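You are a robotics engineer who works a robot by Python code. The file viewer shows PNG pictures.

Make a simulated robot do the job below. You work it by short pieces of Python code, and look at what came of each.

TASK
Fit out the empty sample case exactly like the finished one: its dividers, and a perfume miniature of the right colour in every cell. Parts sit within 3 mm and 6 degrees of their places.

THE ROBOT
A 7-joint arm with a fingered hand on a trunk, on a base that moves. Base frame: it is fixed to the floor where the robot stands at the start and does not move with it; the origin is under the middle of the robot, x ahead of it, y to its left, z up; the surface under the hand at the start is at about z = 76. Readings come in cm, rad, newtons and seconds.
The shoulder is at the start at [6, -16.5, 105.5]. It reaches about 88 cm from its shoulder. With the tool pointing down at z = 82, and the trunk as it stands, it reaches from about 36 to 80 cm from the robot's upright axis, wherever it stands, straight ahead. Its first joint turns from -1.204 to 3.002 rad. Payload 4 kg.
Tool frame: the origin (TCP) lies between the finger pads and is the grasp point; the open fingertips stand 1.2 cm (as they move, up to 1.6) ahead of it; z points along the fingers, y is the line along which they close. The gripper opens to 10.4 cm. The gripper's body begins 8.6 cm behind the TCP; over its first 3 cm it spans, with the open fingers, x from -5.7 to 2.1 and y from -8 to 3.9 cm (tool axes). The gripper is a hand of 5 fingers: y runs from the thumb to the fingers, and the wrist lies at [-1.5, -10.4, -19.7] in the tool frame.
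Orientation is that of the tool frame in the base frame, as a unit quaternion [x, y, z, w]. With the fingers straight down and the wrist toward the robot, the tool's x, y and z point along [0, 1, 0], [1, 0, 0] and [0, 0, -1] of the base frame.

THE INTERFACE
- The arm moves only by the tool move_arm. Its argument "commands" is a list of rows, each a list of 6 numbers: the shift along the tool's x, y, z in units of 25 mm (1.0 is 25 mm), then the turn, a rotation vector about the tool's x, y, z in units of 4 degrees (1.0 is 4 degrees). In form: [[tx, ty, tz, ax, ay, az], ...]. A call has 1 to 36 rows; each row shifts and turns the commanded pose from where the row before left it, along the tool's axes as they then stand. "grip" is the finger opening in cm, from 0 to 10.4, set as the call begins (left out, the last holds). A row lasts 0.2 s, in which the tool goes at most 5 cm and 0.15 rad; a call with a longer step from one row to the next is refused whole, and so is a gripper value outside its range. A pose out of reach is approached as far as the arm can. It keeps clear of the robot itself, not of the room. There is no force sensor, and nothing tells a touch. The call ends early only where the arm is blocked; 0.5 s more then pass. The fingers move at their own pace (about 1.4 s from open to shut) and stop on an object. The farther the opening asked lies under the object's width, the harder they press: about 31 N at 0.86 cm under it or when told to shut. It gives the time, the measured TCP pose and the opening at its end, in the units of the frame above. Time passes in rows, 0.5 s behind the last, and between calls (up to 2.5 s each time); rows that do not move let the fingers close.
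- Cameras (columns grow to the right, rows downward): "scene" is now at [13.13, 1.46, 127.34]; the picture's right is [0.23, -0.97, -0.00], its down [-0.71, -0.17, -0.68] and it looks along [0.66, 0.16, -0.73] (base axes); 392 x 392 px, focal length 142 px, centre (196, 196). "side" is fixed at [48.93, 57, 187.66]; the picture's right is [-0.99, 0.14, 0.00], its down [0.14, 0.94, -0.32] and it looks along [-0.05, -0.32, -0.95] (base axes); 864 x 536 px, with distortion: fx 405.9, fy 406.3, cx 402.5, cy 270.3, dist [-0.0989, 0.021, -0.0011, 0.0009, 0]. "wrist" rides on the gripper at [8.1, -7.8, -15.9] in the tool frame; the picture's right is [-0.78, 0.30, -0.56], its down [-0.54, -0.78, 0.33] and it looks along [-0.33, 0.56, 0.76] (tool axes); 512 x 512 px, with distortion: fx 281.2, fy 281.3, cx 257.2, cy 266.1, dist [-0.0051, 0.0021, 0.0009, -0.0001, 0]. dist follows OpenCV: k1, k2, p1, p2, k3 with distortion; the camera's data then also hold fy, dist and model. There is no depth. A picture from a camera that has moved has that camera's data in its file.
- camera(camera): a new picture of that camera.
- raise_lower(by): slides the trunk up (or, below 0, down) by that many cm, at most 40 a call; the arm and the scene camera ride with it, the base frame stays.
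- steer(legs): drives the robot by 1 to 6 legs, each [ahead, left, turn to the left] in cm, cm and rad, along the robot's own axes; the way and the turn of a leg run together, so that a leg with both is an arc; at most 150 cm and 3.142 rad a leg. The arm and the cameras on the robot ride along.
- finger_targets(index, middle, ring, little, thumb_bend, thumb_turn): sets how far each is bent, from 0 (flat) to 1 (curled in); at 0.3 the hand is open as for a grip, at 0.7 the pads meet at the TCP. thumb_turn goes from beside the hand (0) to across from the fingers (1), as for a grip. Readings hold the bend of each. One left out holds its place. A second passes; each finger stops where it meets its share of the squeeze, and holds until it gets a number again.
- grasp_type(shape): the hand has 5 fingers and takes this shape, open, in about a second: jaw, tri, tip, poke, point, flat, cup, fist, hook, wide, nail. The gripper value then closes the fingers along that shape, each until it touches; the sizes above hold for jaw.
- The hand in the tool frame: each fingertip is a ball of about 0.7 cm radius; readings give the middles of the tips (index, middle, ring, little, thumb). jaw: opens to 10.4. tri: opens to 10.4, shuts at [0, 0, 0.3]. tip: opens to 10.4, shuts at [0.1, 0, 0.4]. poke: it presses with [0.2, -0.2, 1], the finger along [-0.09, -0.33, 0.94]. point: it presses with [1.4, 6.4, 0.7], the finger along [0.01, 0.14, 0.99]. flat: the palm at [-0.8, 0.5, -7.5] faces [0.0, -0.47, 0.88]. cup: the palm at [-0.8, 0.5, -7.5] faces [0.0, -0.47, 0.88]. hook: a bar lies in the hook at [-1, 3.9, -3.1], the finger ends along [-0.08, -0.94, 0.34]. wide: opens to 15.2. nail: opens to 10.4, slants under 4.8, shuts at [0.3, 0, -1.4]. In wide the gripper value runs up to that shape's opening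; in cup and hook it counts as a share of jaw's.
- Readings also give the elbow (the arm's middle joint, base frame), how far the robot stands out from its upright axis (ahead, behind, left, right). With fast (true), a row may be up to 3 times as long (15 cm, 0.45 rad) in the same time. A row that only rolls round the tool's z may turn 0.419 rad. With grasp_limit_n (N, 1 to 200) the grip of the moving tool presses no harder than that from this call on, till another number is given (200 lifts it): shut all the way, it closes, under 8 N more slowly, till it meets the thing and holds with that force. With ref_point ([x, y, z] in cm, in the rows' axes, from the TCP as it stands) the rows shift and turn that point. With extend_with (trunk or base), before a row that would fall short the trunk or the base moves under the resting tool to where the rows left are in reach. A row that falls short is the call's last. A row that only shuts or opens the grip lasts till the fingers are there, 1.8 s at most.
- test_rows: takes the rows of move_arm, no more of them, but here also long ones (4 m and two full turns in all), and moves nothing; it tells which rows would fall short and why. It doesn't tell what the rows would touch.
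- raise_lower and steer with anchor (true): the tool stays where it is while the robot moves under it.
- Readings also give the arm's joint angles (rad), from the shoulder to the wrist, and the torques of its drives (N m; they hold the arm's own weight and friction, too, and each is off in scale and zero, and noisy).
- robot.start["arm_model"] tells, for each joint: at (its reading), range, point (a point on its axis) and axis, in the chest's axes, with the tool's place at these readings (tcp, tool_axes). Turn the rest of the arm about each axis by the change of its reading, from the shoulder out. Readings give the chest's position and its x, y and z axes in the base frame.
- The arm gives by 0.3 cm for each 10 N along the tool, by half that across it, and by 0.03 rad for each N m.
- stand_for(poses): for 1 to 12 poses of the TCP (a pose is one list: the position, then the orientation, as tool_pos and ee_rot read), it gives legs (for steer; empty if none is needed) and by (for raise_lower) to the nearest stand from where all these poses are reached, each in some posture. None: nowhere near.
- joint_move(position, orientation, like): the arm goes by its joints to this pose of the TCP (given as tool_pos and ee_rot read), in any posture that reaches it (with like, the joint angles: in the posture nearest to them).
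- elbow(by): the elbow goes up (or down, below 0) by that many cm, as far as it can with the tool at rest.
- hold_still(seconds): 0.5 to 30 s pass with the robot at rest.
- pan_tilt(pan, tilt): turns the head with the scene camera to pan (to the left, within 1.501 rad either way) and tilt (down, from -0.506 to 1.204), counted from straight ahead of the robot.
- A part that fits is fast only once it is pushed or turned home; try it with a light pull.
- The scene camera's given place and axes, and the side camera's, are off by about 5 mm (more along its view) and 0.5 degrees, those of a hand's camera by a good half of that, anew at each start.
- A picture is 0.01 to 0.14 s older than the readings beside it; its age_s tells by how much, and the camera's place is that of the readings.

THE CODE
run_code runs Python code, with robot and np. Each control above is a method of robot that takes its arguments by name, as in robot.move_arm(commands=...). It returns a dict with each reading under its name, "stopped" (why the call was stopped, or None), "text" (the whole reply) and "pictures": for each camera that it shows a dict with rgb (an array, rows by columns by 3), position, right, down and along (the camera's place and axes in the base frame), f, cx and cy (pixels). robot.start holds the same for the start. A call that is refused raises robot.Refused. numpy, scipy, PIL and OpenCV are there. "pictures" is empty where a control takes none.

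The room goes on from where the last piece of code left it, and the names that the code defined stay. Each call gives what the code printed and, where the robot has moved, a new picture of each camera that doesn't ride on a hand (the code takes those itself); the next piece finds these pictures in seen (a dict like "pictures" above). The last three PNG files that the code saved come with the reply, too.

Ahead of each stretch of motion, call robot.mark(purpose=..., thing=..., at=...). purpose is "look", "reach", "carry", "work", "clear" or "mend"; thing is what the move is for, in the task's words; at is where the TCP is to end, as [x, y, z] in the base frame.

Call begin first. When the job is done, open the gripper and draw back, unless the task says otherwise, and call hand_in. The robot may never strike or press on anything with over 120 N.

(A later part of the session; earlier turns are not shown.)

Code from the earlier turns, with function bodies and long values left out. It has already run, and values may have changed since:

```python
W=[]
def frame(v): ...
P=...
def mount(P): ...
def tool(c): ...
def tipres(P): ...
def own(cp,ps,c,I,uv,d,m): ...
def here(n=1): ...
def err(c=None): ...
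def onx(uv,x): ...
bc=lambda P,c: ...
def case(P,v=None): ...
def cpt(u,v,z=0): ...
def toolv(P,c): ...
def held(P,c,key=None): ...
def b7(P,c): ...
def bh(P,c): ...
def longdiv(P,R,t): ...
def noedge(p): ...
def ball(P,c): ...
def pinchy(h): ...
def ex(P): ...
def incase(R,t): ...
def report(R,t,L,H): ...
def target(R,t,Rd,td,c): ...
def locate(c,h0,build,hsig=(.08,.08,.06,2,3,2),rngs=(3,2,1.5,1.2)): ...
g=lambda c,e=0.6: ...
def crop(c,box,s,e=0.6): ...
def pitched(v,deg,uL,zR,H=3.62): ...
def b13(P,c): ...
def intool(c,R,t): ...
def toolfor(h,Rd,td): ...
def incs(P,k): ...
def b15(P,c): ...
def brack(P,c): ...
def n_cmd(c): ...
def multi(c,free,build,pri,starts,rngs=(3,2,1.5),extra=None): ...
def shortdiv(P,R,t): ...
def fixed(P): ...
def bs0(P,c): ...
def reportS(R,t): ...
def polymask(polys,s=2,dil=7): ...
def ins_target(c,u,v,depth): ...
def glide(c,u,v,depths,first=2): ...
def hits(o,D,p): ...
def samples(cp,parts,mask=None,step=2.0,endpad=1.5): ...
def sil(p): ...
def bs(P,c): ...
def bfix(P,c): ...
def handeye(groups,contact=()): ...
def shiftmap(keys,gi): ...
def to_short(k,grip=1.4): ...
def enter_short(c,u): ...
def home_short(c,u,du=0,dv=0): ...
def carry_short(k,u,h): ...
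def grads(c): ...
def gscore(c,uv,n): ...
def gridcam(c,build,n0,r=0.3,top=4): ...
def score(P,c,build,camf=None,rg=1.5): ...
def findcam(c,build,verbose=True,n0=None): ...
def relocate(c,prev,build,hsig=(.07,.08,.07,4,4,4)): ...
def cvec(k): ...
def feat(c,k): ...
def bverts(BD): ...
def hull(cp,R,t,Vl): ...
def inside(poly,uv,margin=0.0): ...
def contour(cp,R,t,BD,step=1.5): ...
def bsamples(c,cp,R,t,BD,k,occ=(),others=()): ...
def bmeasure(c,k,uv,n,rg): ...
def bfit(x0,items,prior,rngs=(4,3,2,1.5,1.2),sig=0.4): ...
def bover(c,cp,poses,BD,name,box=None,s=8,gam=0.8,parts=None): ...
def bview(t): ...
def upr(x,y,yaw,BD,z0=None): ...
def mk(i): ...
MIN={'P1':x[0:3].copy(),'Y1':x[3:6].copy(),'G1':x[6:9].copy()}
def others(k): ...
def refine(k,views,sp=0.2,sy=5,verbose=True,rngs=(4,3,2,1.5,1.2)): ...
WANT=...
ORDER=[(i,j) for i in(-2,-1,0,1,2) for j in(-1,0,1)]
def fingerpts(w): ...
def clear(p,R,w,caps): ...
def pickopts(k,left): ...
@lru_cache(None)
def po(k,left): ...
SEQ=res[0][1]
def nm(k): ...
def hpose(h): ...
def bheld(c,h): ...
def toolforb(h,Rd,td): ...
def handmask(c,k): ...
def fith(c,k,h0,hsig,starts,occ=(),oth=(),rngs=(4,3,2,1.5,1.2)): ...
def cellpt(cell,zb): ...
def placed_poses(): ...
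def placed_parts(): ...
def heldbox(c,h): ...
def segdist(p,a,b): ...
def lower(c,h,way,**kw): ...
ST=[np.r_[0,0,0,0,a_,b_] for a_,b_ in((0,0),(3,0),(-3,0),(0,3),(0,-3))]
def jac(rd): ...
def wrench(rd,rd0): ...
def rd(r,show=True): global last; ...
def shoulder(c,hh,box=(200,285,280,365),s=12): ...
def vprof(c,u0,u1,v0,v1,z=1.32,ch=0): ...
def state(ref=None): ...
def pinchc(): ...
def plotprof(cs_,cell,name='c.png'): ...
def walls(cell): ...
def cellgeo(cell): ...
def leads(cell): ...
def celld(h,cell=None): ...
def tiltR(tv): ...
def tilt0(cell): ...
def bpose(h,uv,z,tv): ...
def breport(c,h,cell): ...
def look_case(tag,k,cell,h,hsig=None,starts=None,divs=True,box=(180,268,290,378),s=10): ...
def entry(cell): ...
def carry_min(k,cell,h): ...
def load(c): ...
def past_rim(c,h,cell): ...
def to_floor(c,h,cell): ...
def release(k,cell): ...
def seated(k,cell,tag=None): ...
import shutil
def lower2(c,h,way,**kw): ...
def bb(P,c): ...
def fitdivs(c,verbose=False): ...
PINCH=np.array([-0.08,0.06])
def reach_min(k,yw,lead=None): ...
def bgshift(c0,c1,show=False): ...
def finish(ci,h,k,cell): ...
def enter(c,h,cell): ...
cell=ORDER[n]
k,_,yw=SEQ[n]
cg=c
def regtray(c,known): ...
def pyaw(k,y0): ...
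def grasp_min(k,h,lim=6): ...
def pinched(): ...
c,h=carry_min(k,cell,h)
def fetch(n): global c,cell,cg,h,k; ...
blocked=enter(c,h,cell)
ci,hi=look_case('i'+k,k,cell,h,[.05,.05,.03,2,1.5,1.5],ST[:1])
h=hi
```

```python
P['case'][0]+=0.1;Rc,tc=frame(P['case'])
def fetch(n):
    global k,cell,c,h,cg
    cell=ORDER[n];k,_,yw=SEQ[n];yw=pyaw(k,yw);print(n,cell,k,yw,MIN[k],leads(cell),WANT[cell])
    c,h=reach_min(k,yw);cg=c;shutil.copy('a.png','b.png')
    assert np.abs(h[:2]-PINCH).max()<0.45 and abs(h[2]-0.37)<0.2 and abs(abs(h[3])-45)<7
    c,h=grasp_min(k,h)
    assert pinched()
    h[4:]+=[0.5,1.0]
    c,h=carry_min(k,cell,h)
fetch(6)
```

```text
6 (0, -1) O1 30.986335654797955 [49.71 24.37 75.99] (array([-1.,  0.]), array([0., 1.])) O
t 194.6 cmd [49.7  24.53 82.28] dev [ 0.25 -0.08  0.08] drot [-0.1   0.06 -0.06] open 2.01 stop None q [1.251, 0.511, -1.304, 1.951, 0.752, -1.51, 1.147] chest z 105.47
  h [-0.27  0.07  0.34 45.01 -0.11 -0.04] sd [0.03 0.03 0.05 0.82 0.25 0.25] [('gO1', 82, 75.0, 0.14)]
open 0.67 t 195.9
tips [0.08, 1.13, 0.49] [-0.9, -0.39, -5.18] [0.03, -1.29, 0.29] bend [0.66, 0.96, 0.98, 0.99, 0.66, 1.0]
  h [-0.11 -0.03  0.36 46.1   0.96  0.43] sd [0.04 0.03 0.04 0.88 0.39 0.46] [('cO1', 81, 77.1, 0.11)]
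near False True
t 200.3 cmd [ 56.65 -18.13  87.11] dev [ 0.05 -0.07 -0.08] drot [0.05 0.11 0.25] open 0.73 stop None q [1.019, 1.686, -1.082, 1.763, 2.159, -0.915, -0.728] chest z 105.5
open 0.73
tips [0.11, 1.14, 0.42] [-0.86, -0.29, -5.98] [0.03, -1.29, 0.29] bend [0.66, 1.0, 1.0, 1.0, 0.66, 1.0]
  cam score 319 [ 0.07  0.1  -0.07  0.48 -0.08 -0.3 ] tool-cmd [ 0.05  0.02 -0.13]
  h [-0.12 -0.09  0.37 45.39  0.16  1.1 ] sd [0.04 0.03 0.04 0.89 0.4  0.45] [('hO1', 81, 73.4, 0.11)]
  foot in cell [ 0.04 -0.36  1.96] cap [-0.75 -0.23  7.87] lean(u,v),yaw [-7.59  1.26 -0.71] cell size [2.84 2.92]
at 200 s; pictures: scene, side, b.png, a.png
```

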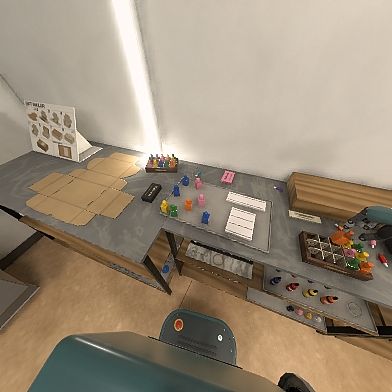

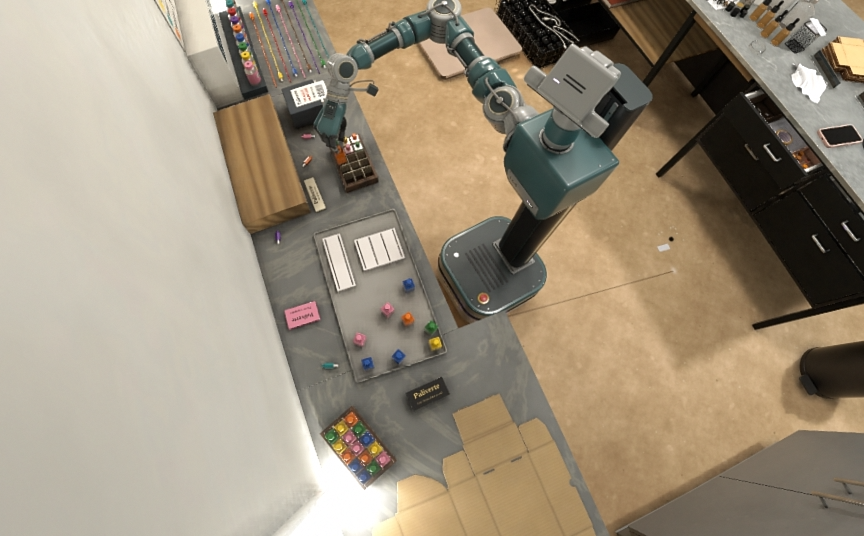

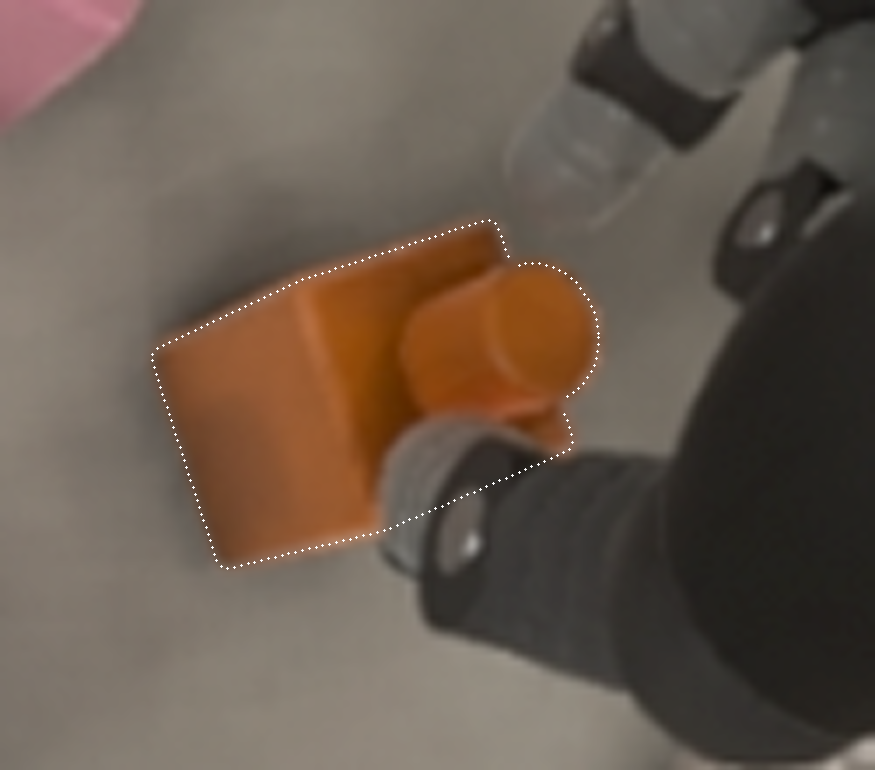

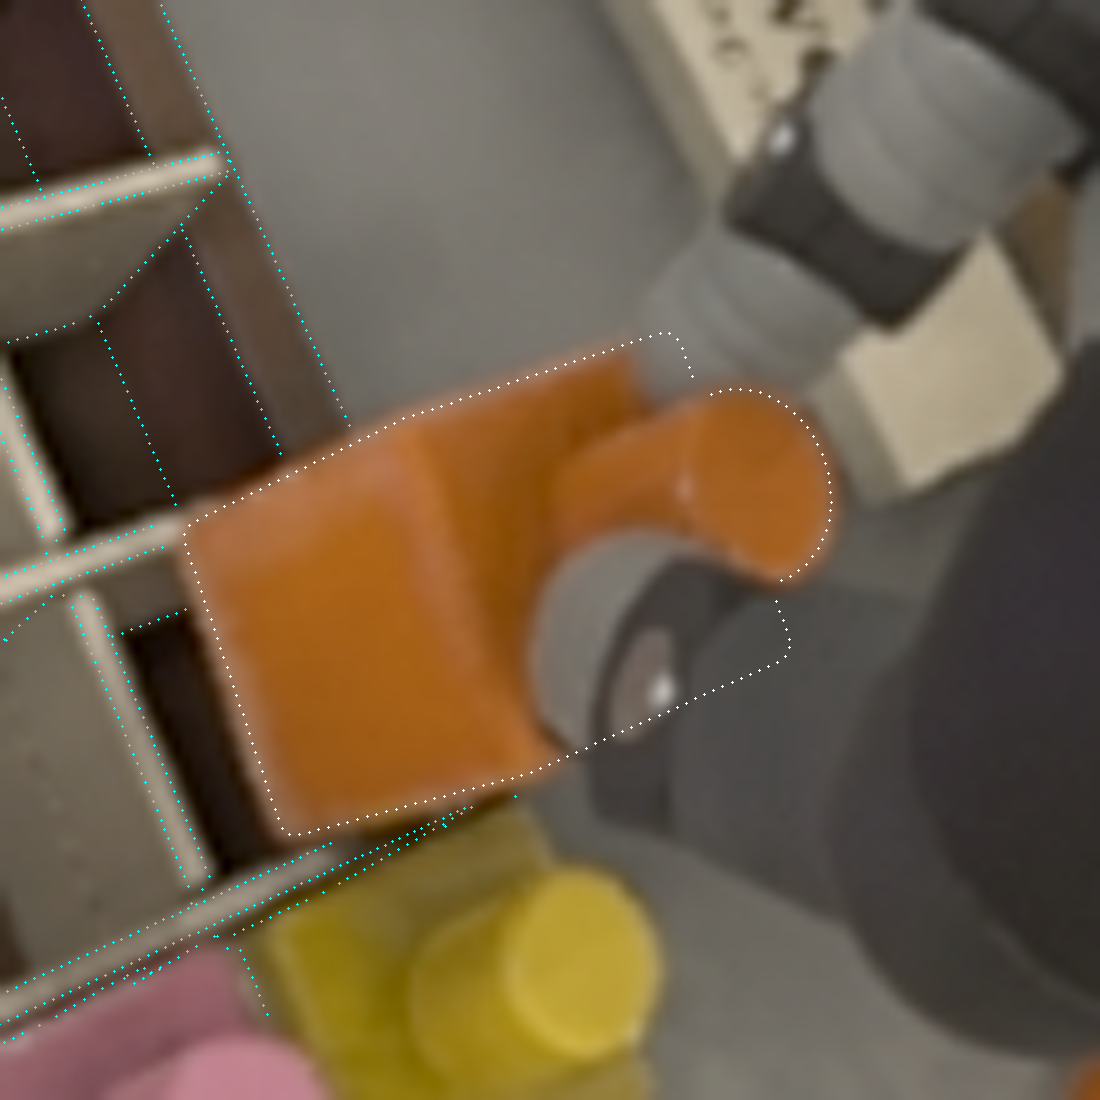

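```python
blocked=enter(c,h,cell);print(blocked)
ci,_=look_case('i'+k,k,cell,h,divs=True);print(walls(cell))
plotprof([ci],cell)
```

```text
load [ 1.79  0.43 -0.7 ] dz 0.01 tips moved [0. 0. 0.] [0. 0. 0.] t 201.8
False
  cam score 326 [-0.04  0.07 -0.08  0.62 -0.11 -0.24] tool-cmd [-0.01  0.08 -0.02]
  foot in cell [0.08 0.1  0.8 ] cap [-0.31  0.12  6.75] lean(u,v),yaw [-3.68  0.21 -0.36] cell size [2.95 2.93]
[[-1.51  1.44]
 [-4.55 -1.62]]
at 202 s; pictures: scene, side, a.png, c.png
```

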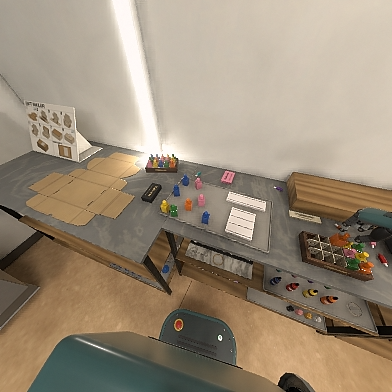

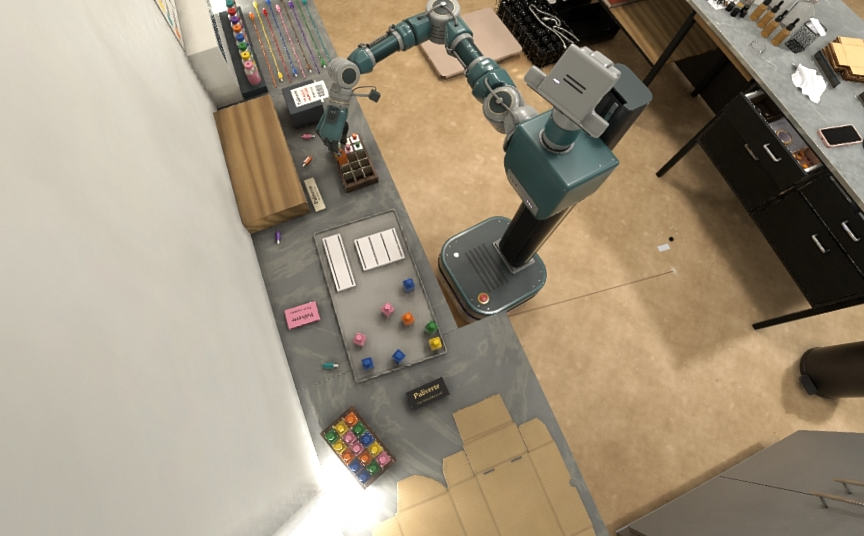

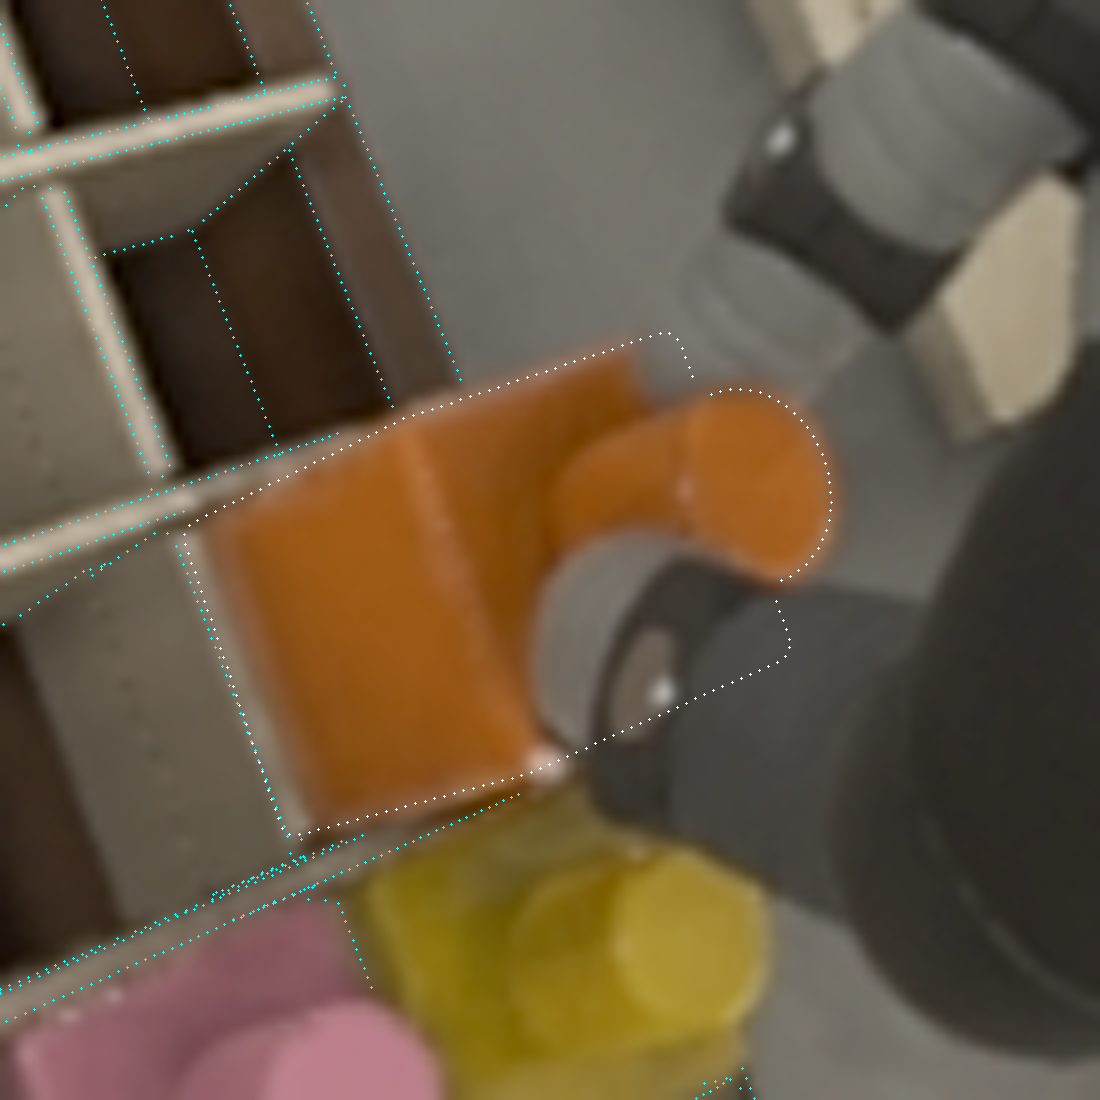

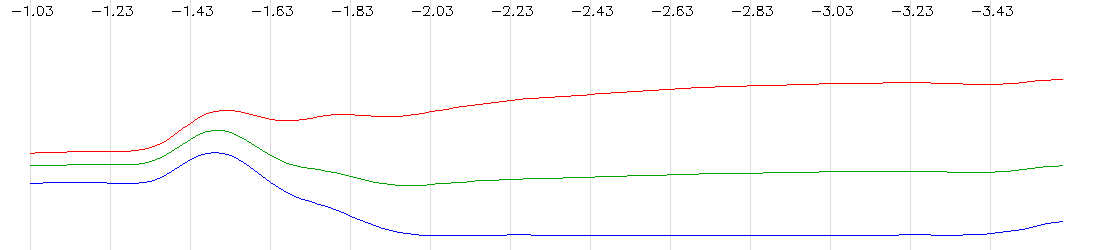

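```python
ok=finish(ci,h,k,cell)
```

```text
load [ 1.05  1.35 -1.32] dz -0.02 tips moved [0. 0. 0.] [-0.1   0.03  0.  ] t 202.6
  load [-1.73 -0.9   2.26] dz -0.03 tips moved [ 0.   -0.15 -0.03] [-0.1   0.03  0.  ] t 203.5
  cam score 327 [-0.08  0.04 -0.04  0.28 -0.07 -0.25] tool-cmd [-0.08  0.17 -0.08]
  seated (u,v,z,yaw) [ 0.07  0.03 -0.06 -0.91] [0.02 0.08 0.1  1.31] [('rO1', 32, 28.2, 0.14)]
at 205 s; pictures: scene, side, b.png
```

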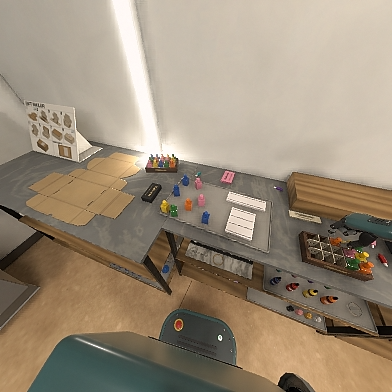

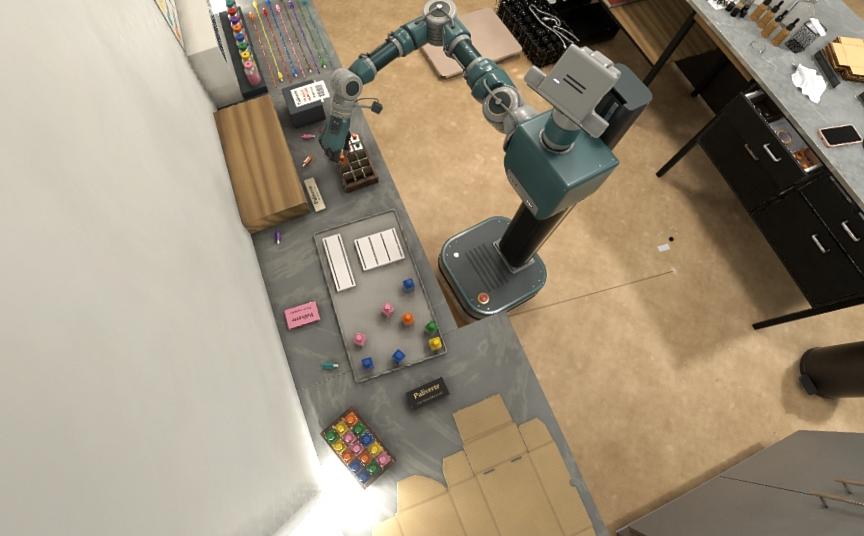

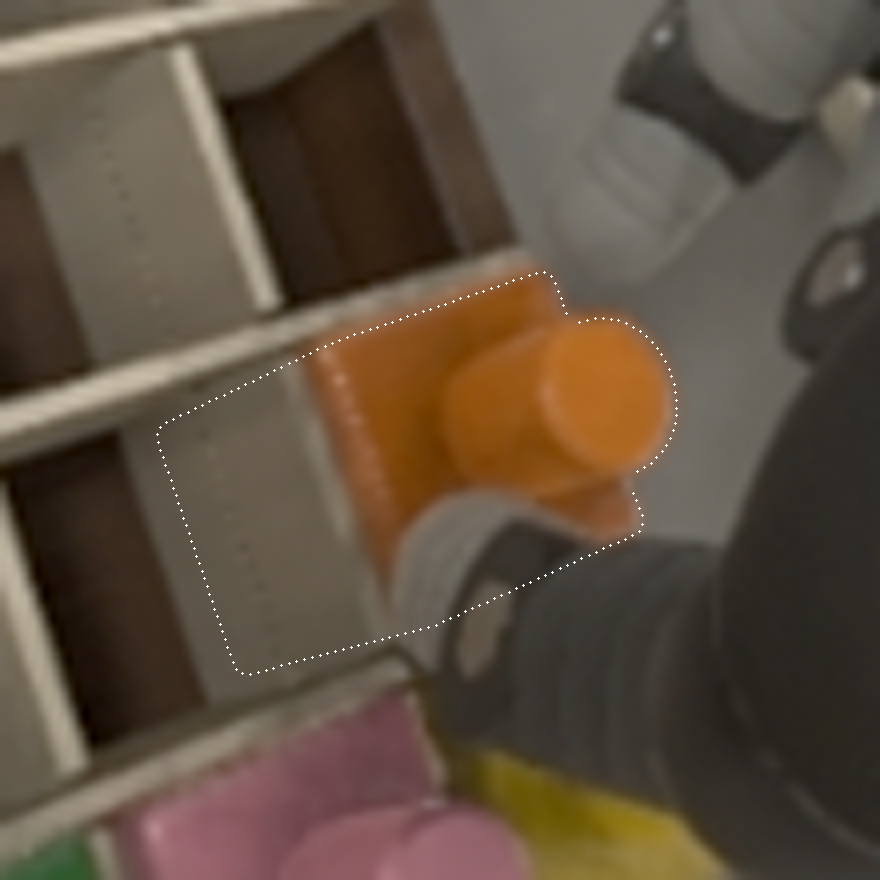

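```python
fetch(7)
```

```text
7 (0, 0) P2 77.12640023211424 [48.89 30.91 32.13] (array([-1., -1.]), array([0., 0.])) P
t 209.5 cmd [48.77 31.02 82.28] dev [-0.05 -0.05  0.01] drot [0.24 0.09 0.13] open 2.44 stop None q [1.262, 0.436, -1.267, 1.693, 1.183, -1.129, 0.206] chest z 105.47
  h [ -0.14  -0.02   0.39 -43.95  -0.19   0.42] sd [0.03 0.03 0.05 0.94 0.25 0.26] [('gP2', 79, 67.6, 0.16)]
open 0.91 t 211.6
tips [0.12, 1.29, 0.39] [-0.85, -0.33, -5.54] [-0.07, -1.17, 0.31] bend [0.64, 0.98, 1.0, 1.0, 0.68, 1.0]
  h [  0.08   0.01   0.42 -46.59   0.5    2.31] sd [0.07 0.07 0.04 1.01 0.82 0.87] [('cP2', 80, 62.0, 0.2)]
near False True
t 216.3 cmd [ 53.89 -18.79  87.14] dev [ 0.04 -0.03 -0.19] drot [0.06 0.27 0.05] open 0.82 stop None q [0.946, 1.714, -1.007, 1.765, 2.222, -1.028, -0.742] chest z 105.21
open 0.82
tips [-0.04, 1.37, 0.41] [-0.89, -0.35, -5.41] [-0.07, -1.17, 0.31] bend [0.64, 0.97, 0.99, 1.0, 0.68, 1.0]
  cam score 308 [ 0.05  0.17 -0.01  0.36 -0.13 -0.35] tool-cmd [-0.02  0.08 -0.08]
  h [  0.12  -0.11   0.44 -50.87  -0.14   3.46] sd [0.04 0.03 0.05 1.12 0.4  0.51] [('hP2', 80, 59.3, 0.22)]
  foot in cell [ 0.1  -0.06  2.15] cap [-0.57 -0.7   8.04] lean(u,v),yaw [-6.27 -6.39 -4.34] cell size [2.9  2.88]
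at 216 s; pictures: scene, side, b.png, a.png
```

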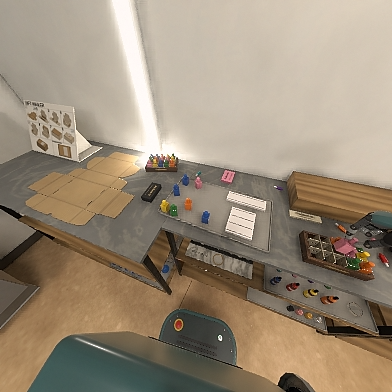

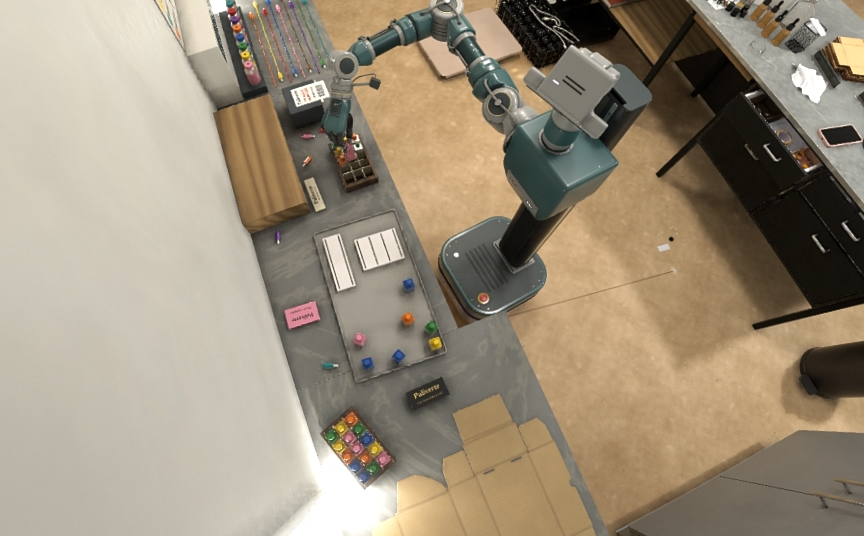

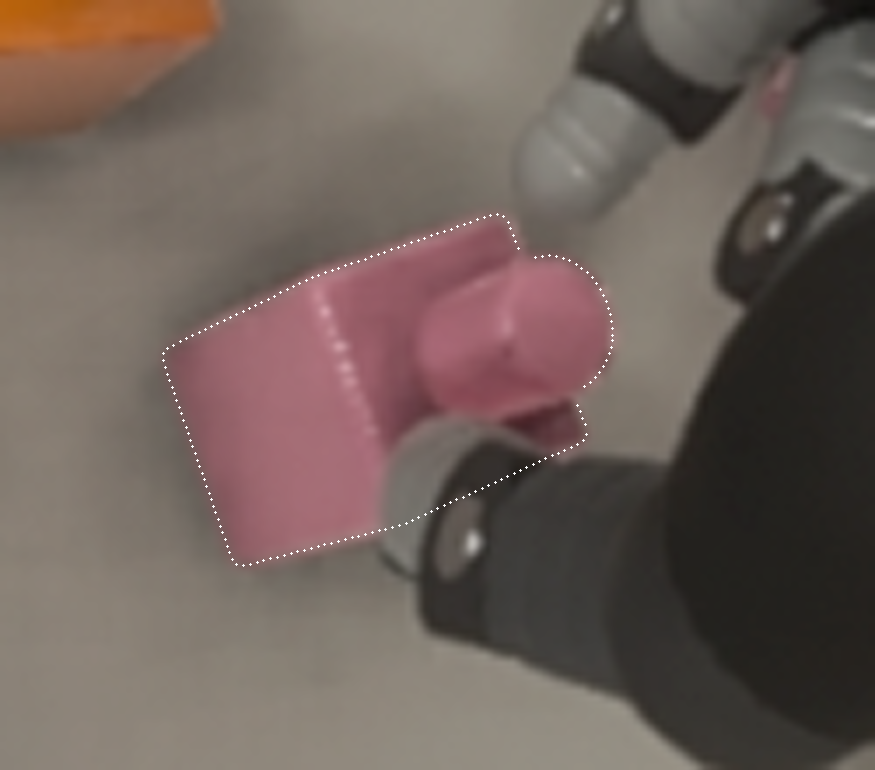

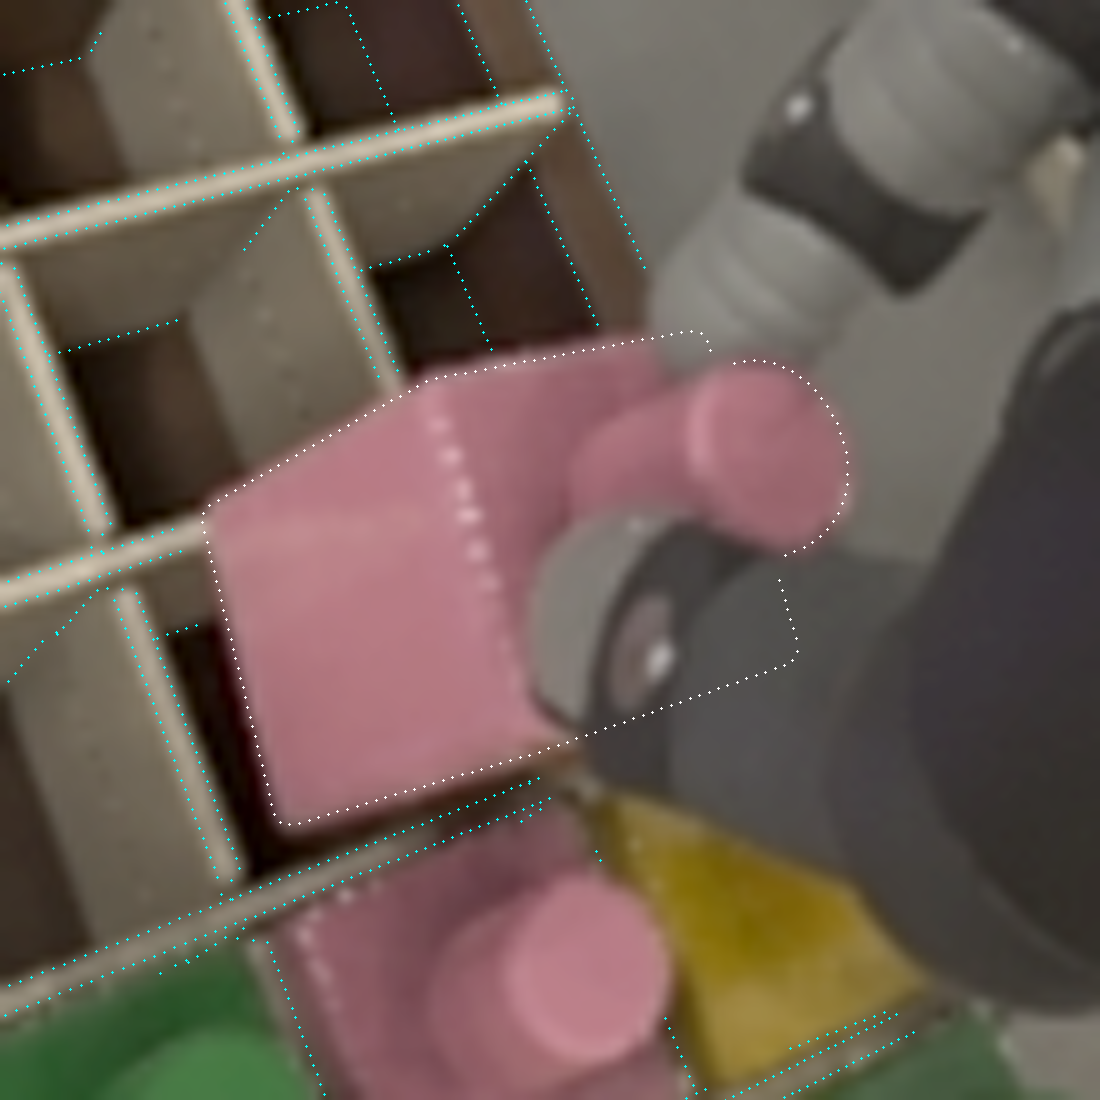

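```python
c2,h2=look_case('h2'+k,k,cell,h,[.1,.1,.05,5,4,4],ST[:1])
assert np.abs(h2-h)[3:].max()<1.0
h=(h+h2)/2
blocked=enter(c2,h,cell);print(blocked)
ci,_=look_case('i'+k,k,cell,h,divs=True);print(walls(cell))
```

```text
cam score 308 [ 0.03  0.17  0.    0.34 -0.15 -0.36] tool-cmd [-0.03  0.08 -0.07]
  h [  0.13  -0.12   0.45 -51.57  -0.19   3.76] sd [0.04 0.03 0.05 1.15 0.39 0.49] [('h2P2', 80, 60.8, 0.16)]
  foot in cell [ 0.08 -0.06  2.15] cap [-0.56 -0.71  8.04] lean(u,v),yaw [-5.98 -6.59 -5.01] cell size [2.9  2.88]
  load [-1.73 -0.36  1.52] dz 0.11 tips moved [ 0.14 -0.05  0.04] [0. 0. 0.] t 217.7
False
  cam score 311 [ 0.07  0.14  0.06  0.19 -0.1  -0.3 ] tool-cmd [-0.    0.16 -0.07]
  foot in cell [ 0.03 -0.14  0.7 ] cap [-0.31 -0.46  6.64] lean(u,v),yaw [-3.34 -3.08 -0.04] cell size [2.93 2.92]
[[-1.46  1.47]
 [-1.42  1.49]]
at 218 s; pictures: scene, side, a.png
```

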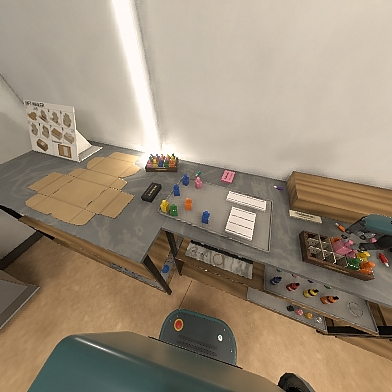

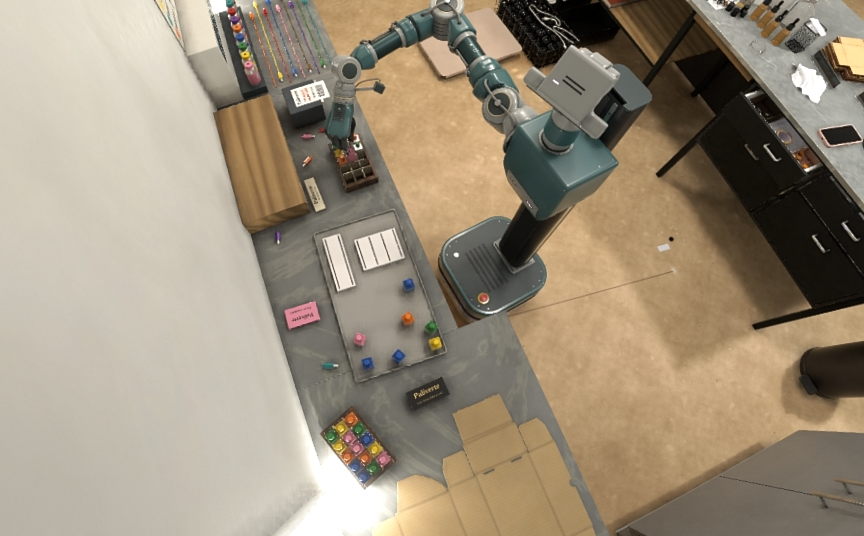

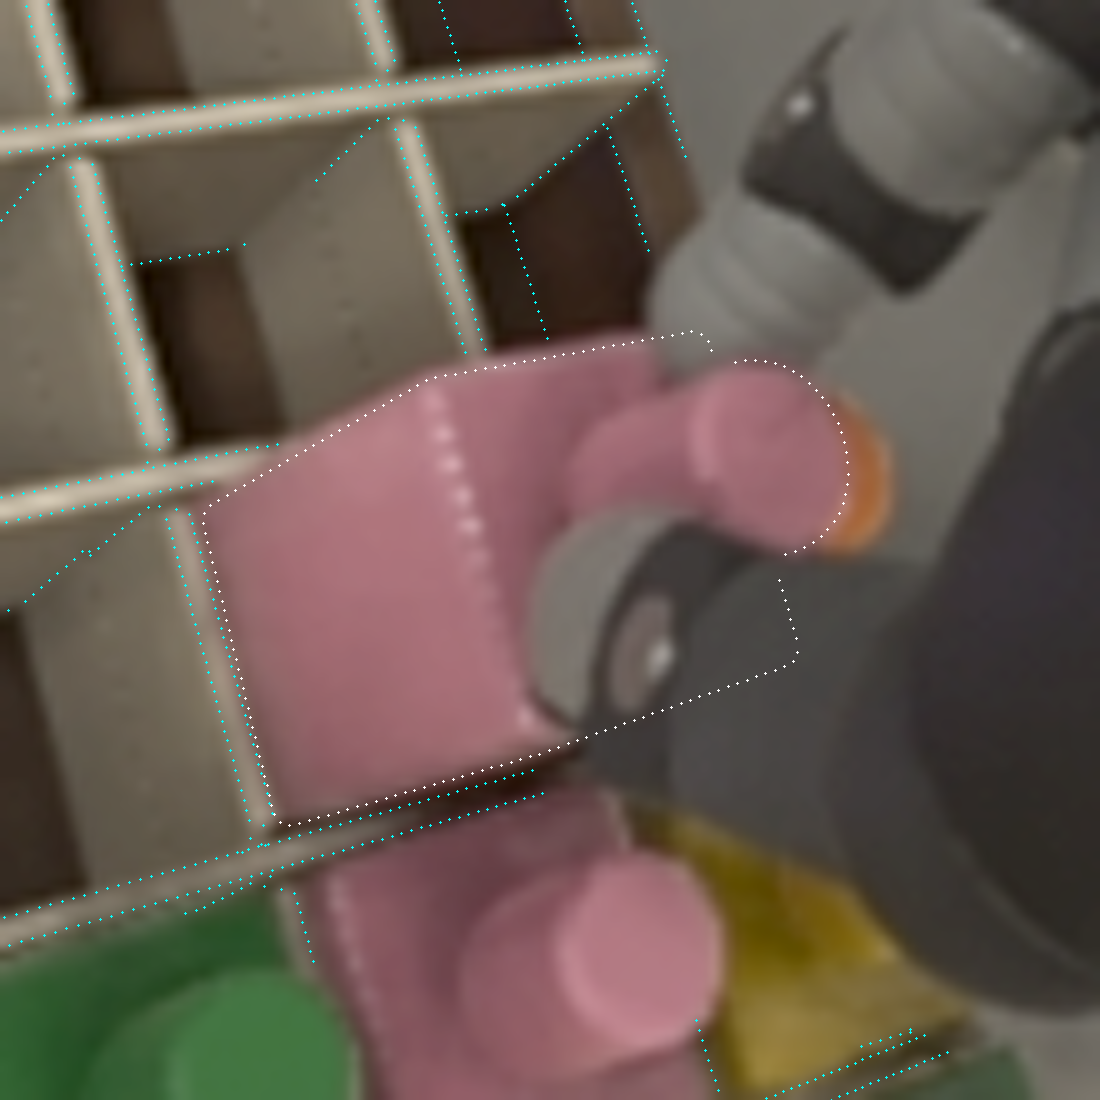

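```python
ok=finish(ci,h,k,cell)
```

```text
load [1.35 1.15 0.75] dz -0.13 tips moved [0. 0. 0.] [0.12 0.06 0.05] t 218.9
  cam score 337 [ 0.05  0.1   0.01  0.3   0.16 -0.21] tool-cmd [-0.01  0.02 -0.06]
  seated (u,v,z,yaw) [ 0.01  0.    0.08 -0.2 ] [0.04 0.08 0.23 1.68] [('rP2', 30, 10.4, 0.27)]
at 220 s; pictures: scene, side, b.png
```

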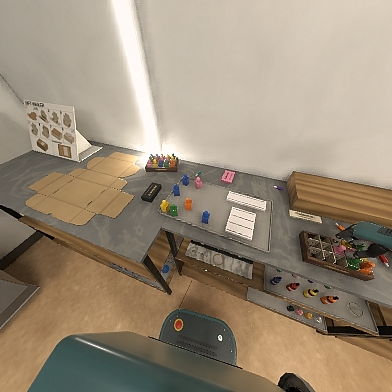

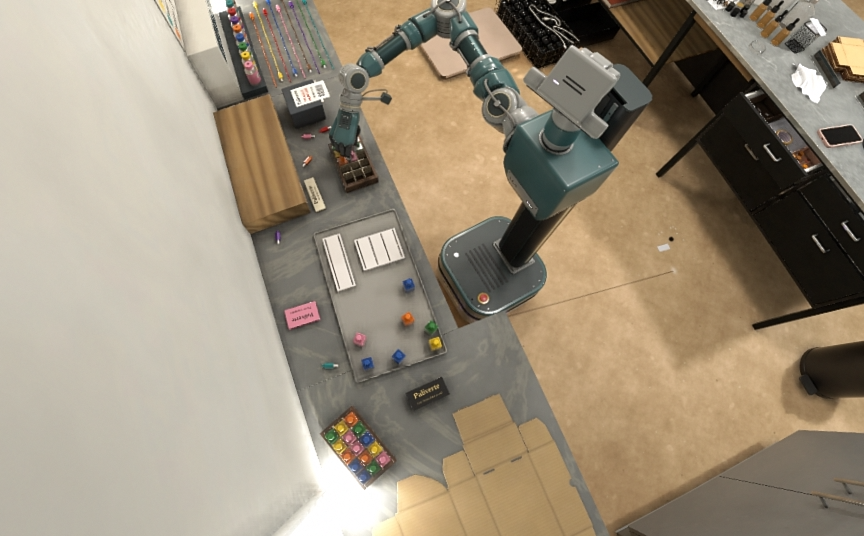

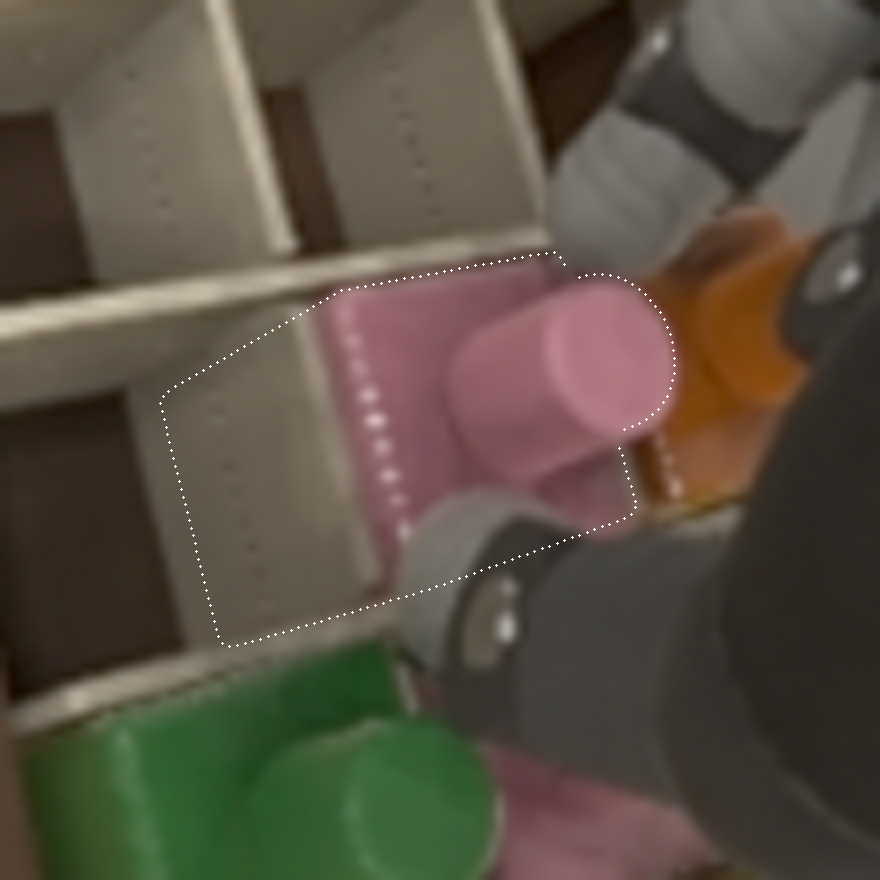

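```python
allv={v_['tag']:v_ for v_ in W}
refine('B1',[allv['gY2']])
fetch(8)
```

```text
B1 [42.05 24.74 15.78] moved [0.09 0.05 2.11] [0.01 0.01 0.98] [('gY2', 115, 66.3, 0.25)]
8 (0, 1) B1 60.783372183793134 [42.05 24.74 15.78] (array([1., 0.]), array([ 0., -1.])) B
t 224.5 cmd [41.97 24.88 82.28] dev [-0.08 -0.08 -0.05] drot [0.14 0.08 0.25] open 2.05 stop None q [1.141, 0.559, -1.222, 2.115, 0.878, -1.358, 0.726] chest z 105.58
  h [ -0.17  -0.12   0.4  -46.06  -0.01   0.23] sd [0.03 0.03 0.05 1.15 0.26 0.27] [('gB1', 81, 56.4, 0.26)]
open 0.89 t 225.8
tips [0.1, 1.05, 0.39] [-0.78, -0.3, -5.19] [0.01, -1.28, 0.28] bend [0.66, 0.96, 0.98, 0.99, 0.66, 1.0]
  h [ -0.     0.11   0.42 -44.01  -0.5    2.19] sd [0.05 0.04 0.04 1.33 0.52 0.6 ] [('cB1', 81, 58.4, 0.28)]
near False False
t 229.9 cmd [ 50.06 -18.44  87.04] dev [-0.    0.09 -0.23] drot [ 0.41  0.16 -0.14] open 0.7 stop None q [1.011, 1.864, -1.066, 2.098, 1.862, -0.869, -0.478] chest z 105.37
open 0.7
tips [0.1, 1.05, 0.39] [-0.82, -0.19, -5.83] [0.01, -1.28, 0.28] bend [0.66, 1.0, 1.0, 1.0, 0.67, 1.0]
  cam score 331 [-0.1   0.19 -0.03  0.28  0.14 -0.24] tool-cmd [ 0.02  0.15 -0.02]
  h [ -0.03   0.1    0.44 -44.07   1.07   1.83] sd [0.05 0.04 0.05 0.9  0.46 0.54] [('hB1', 83, 70.5, 0.2)]
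  foot in cell [0.22 0.09 2.07] cap [0.82 0.12 8.  ] lean(u,v),yaw [ 5.77  0.32 -0.24] cell size [2.89 2.87]
at 230 s; pictures: scene, side, b.png, a.png
```

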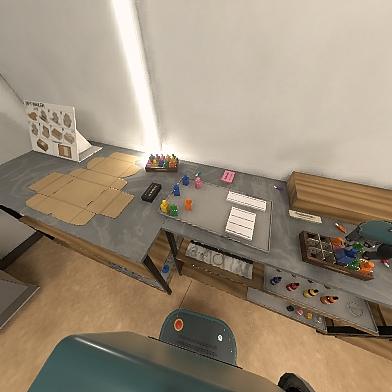

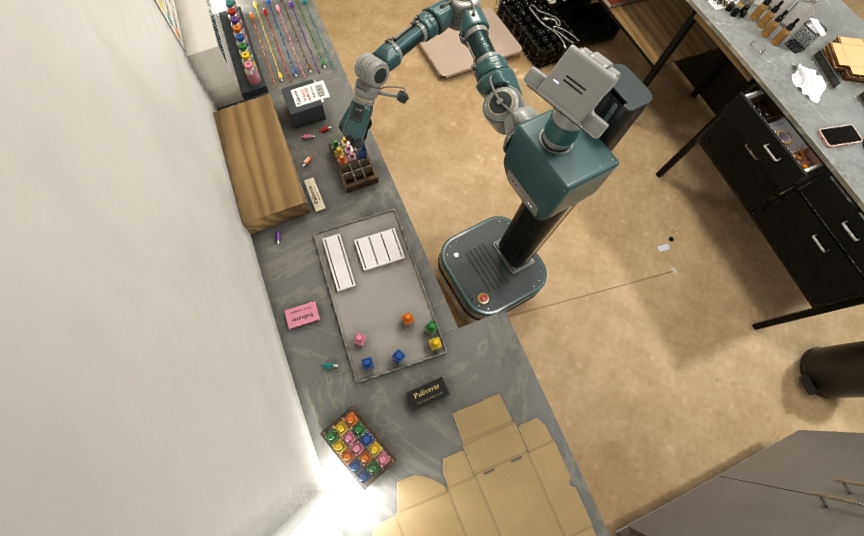

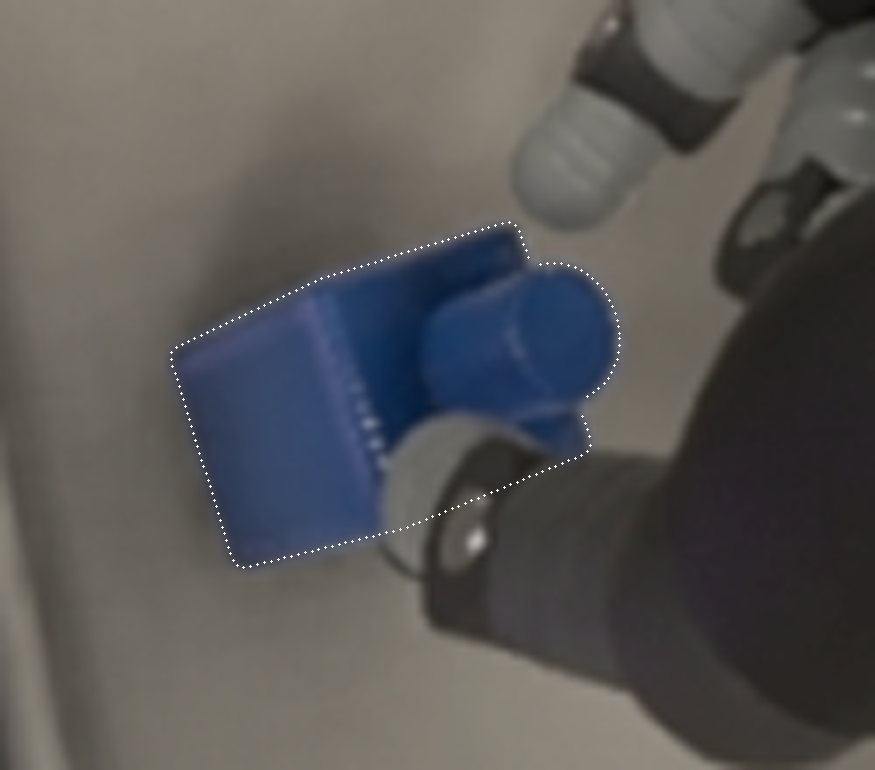

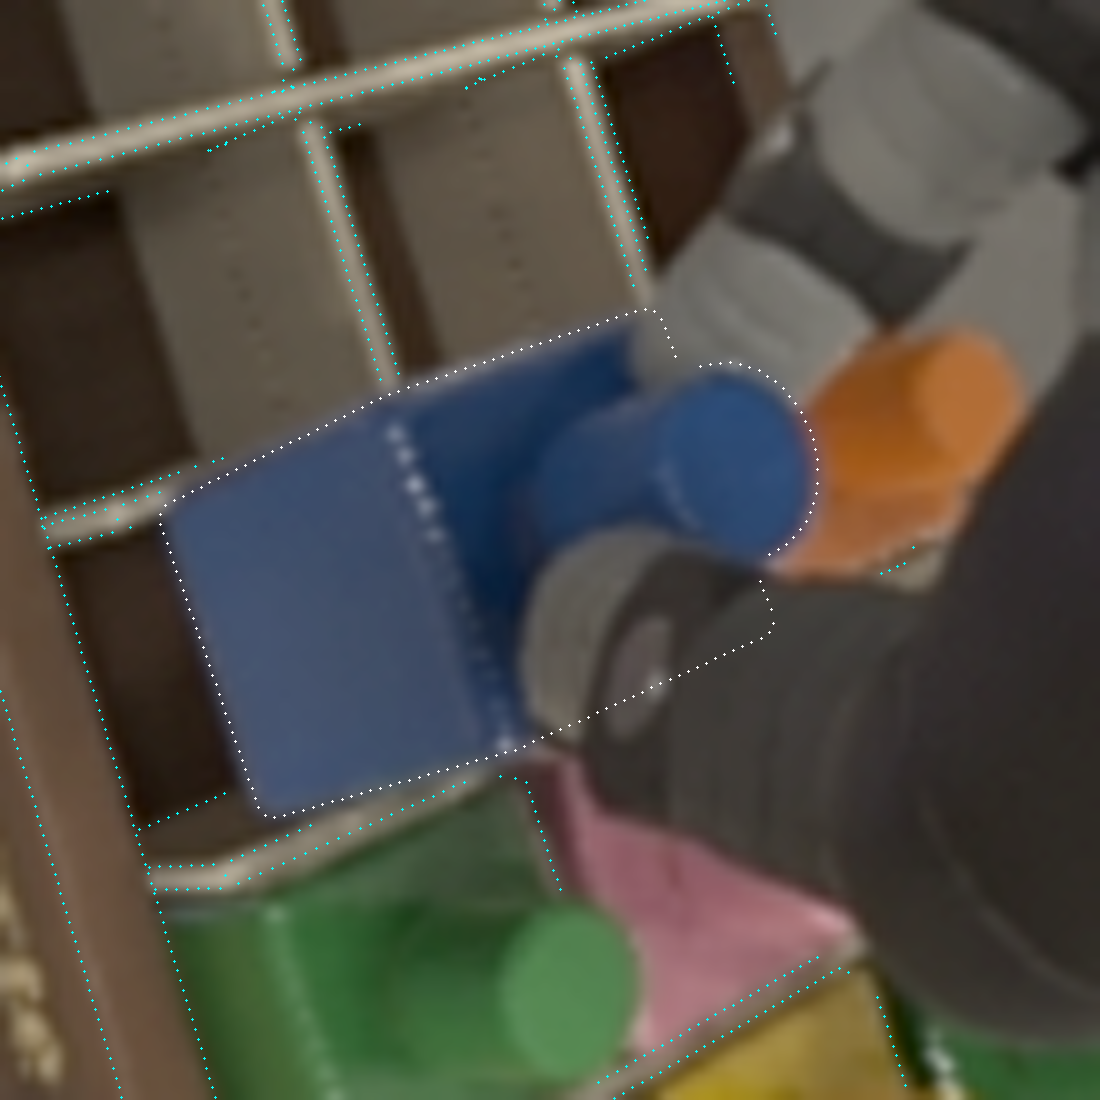

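```python
h=h-[0.03,0.03,0.02,0,0,0]
blocked=enter(c,h,cell);print(blocked)
ci,hi=look_case('i'+k,k,cell,h,[.05,.05,.03,2,1.5,1.5],ST[:1]);print(walls(cell))
```

```text
load [-0.77 -0.46  1.87] dz 0.13 tips moved [0. 0. 0.] [0. 0. 0.] t 231.4
False
  cam score 328 [ 0.    0.09 -0.    0.1   0.28 -0.13] tool-cmd [-0.06  0.06  0.05]
  h [ -0.03   0.11   0.42 -43.84   0.93   1.54] sd [0.03 0.03 0.03 0.93 0.41 0.45] [('iB1', 81, 65.1, 0.25)]
  foot in cell [0.   0.02 0.75] cap [0.41 0.02 6.7 ] lean(u,v),yaw [3.98 0.02 0.51] cell size [2.94 2.86]
[[-1.43  1.51]
 [ 1.69  4.55]]
at 231 s; pictures: scene, side, a.png
```

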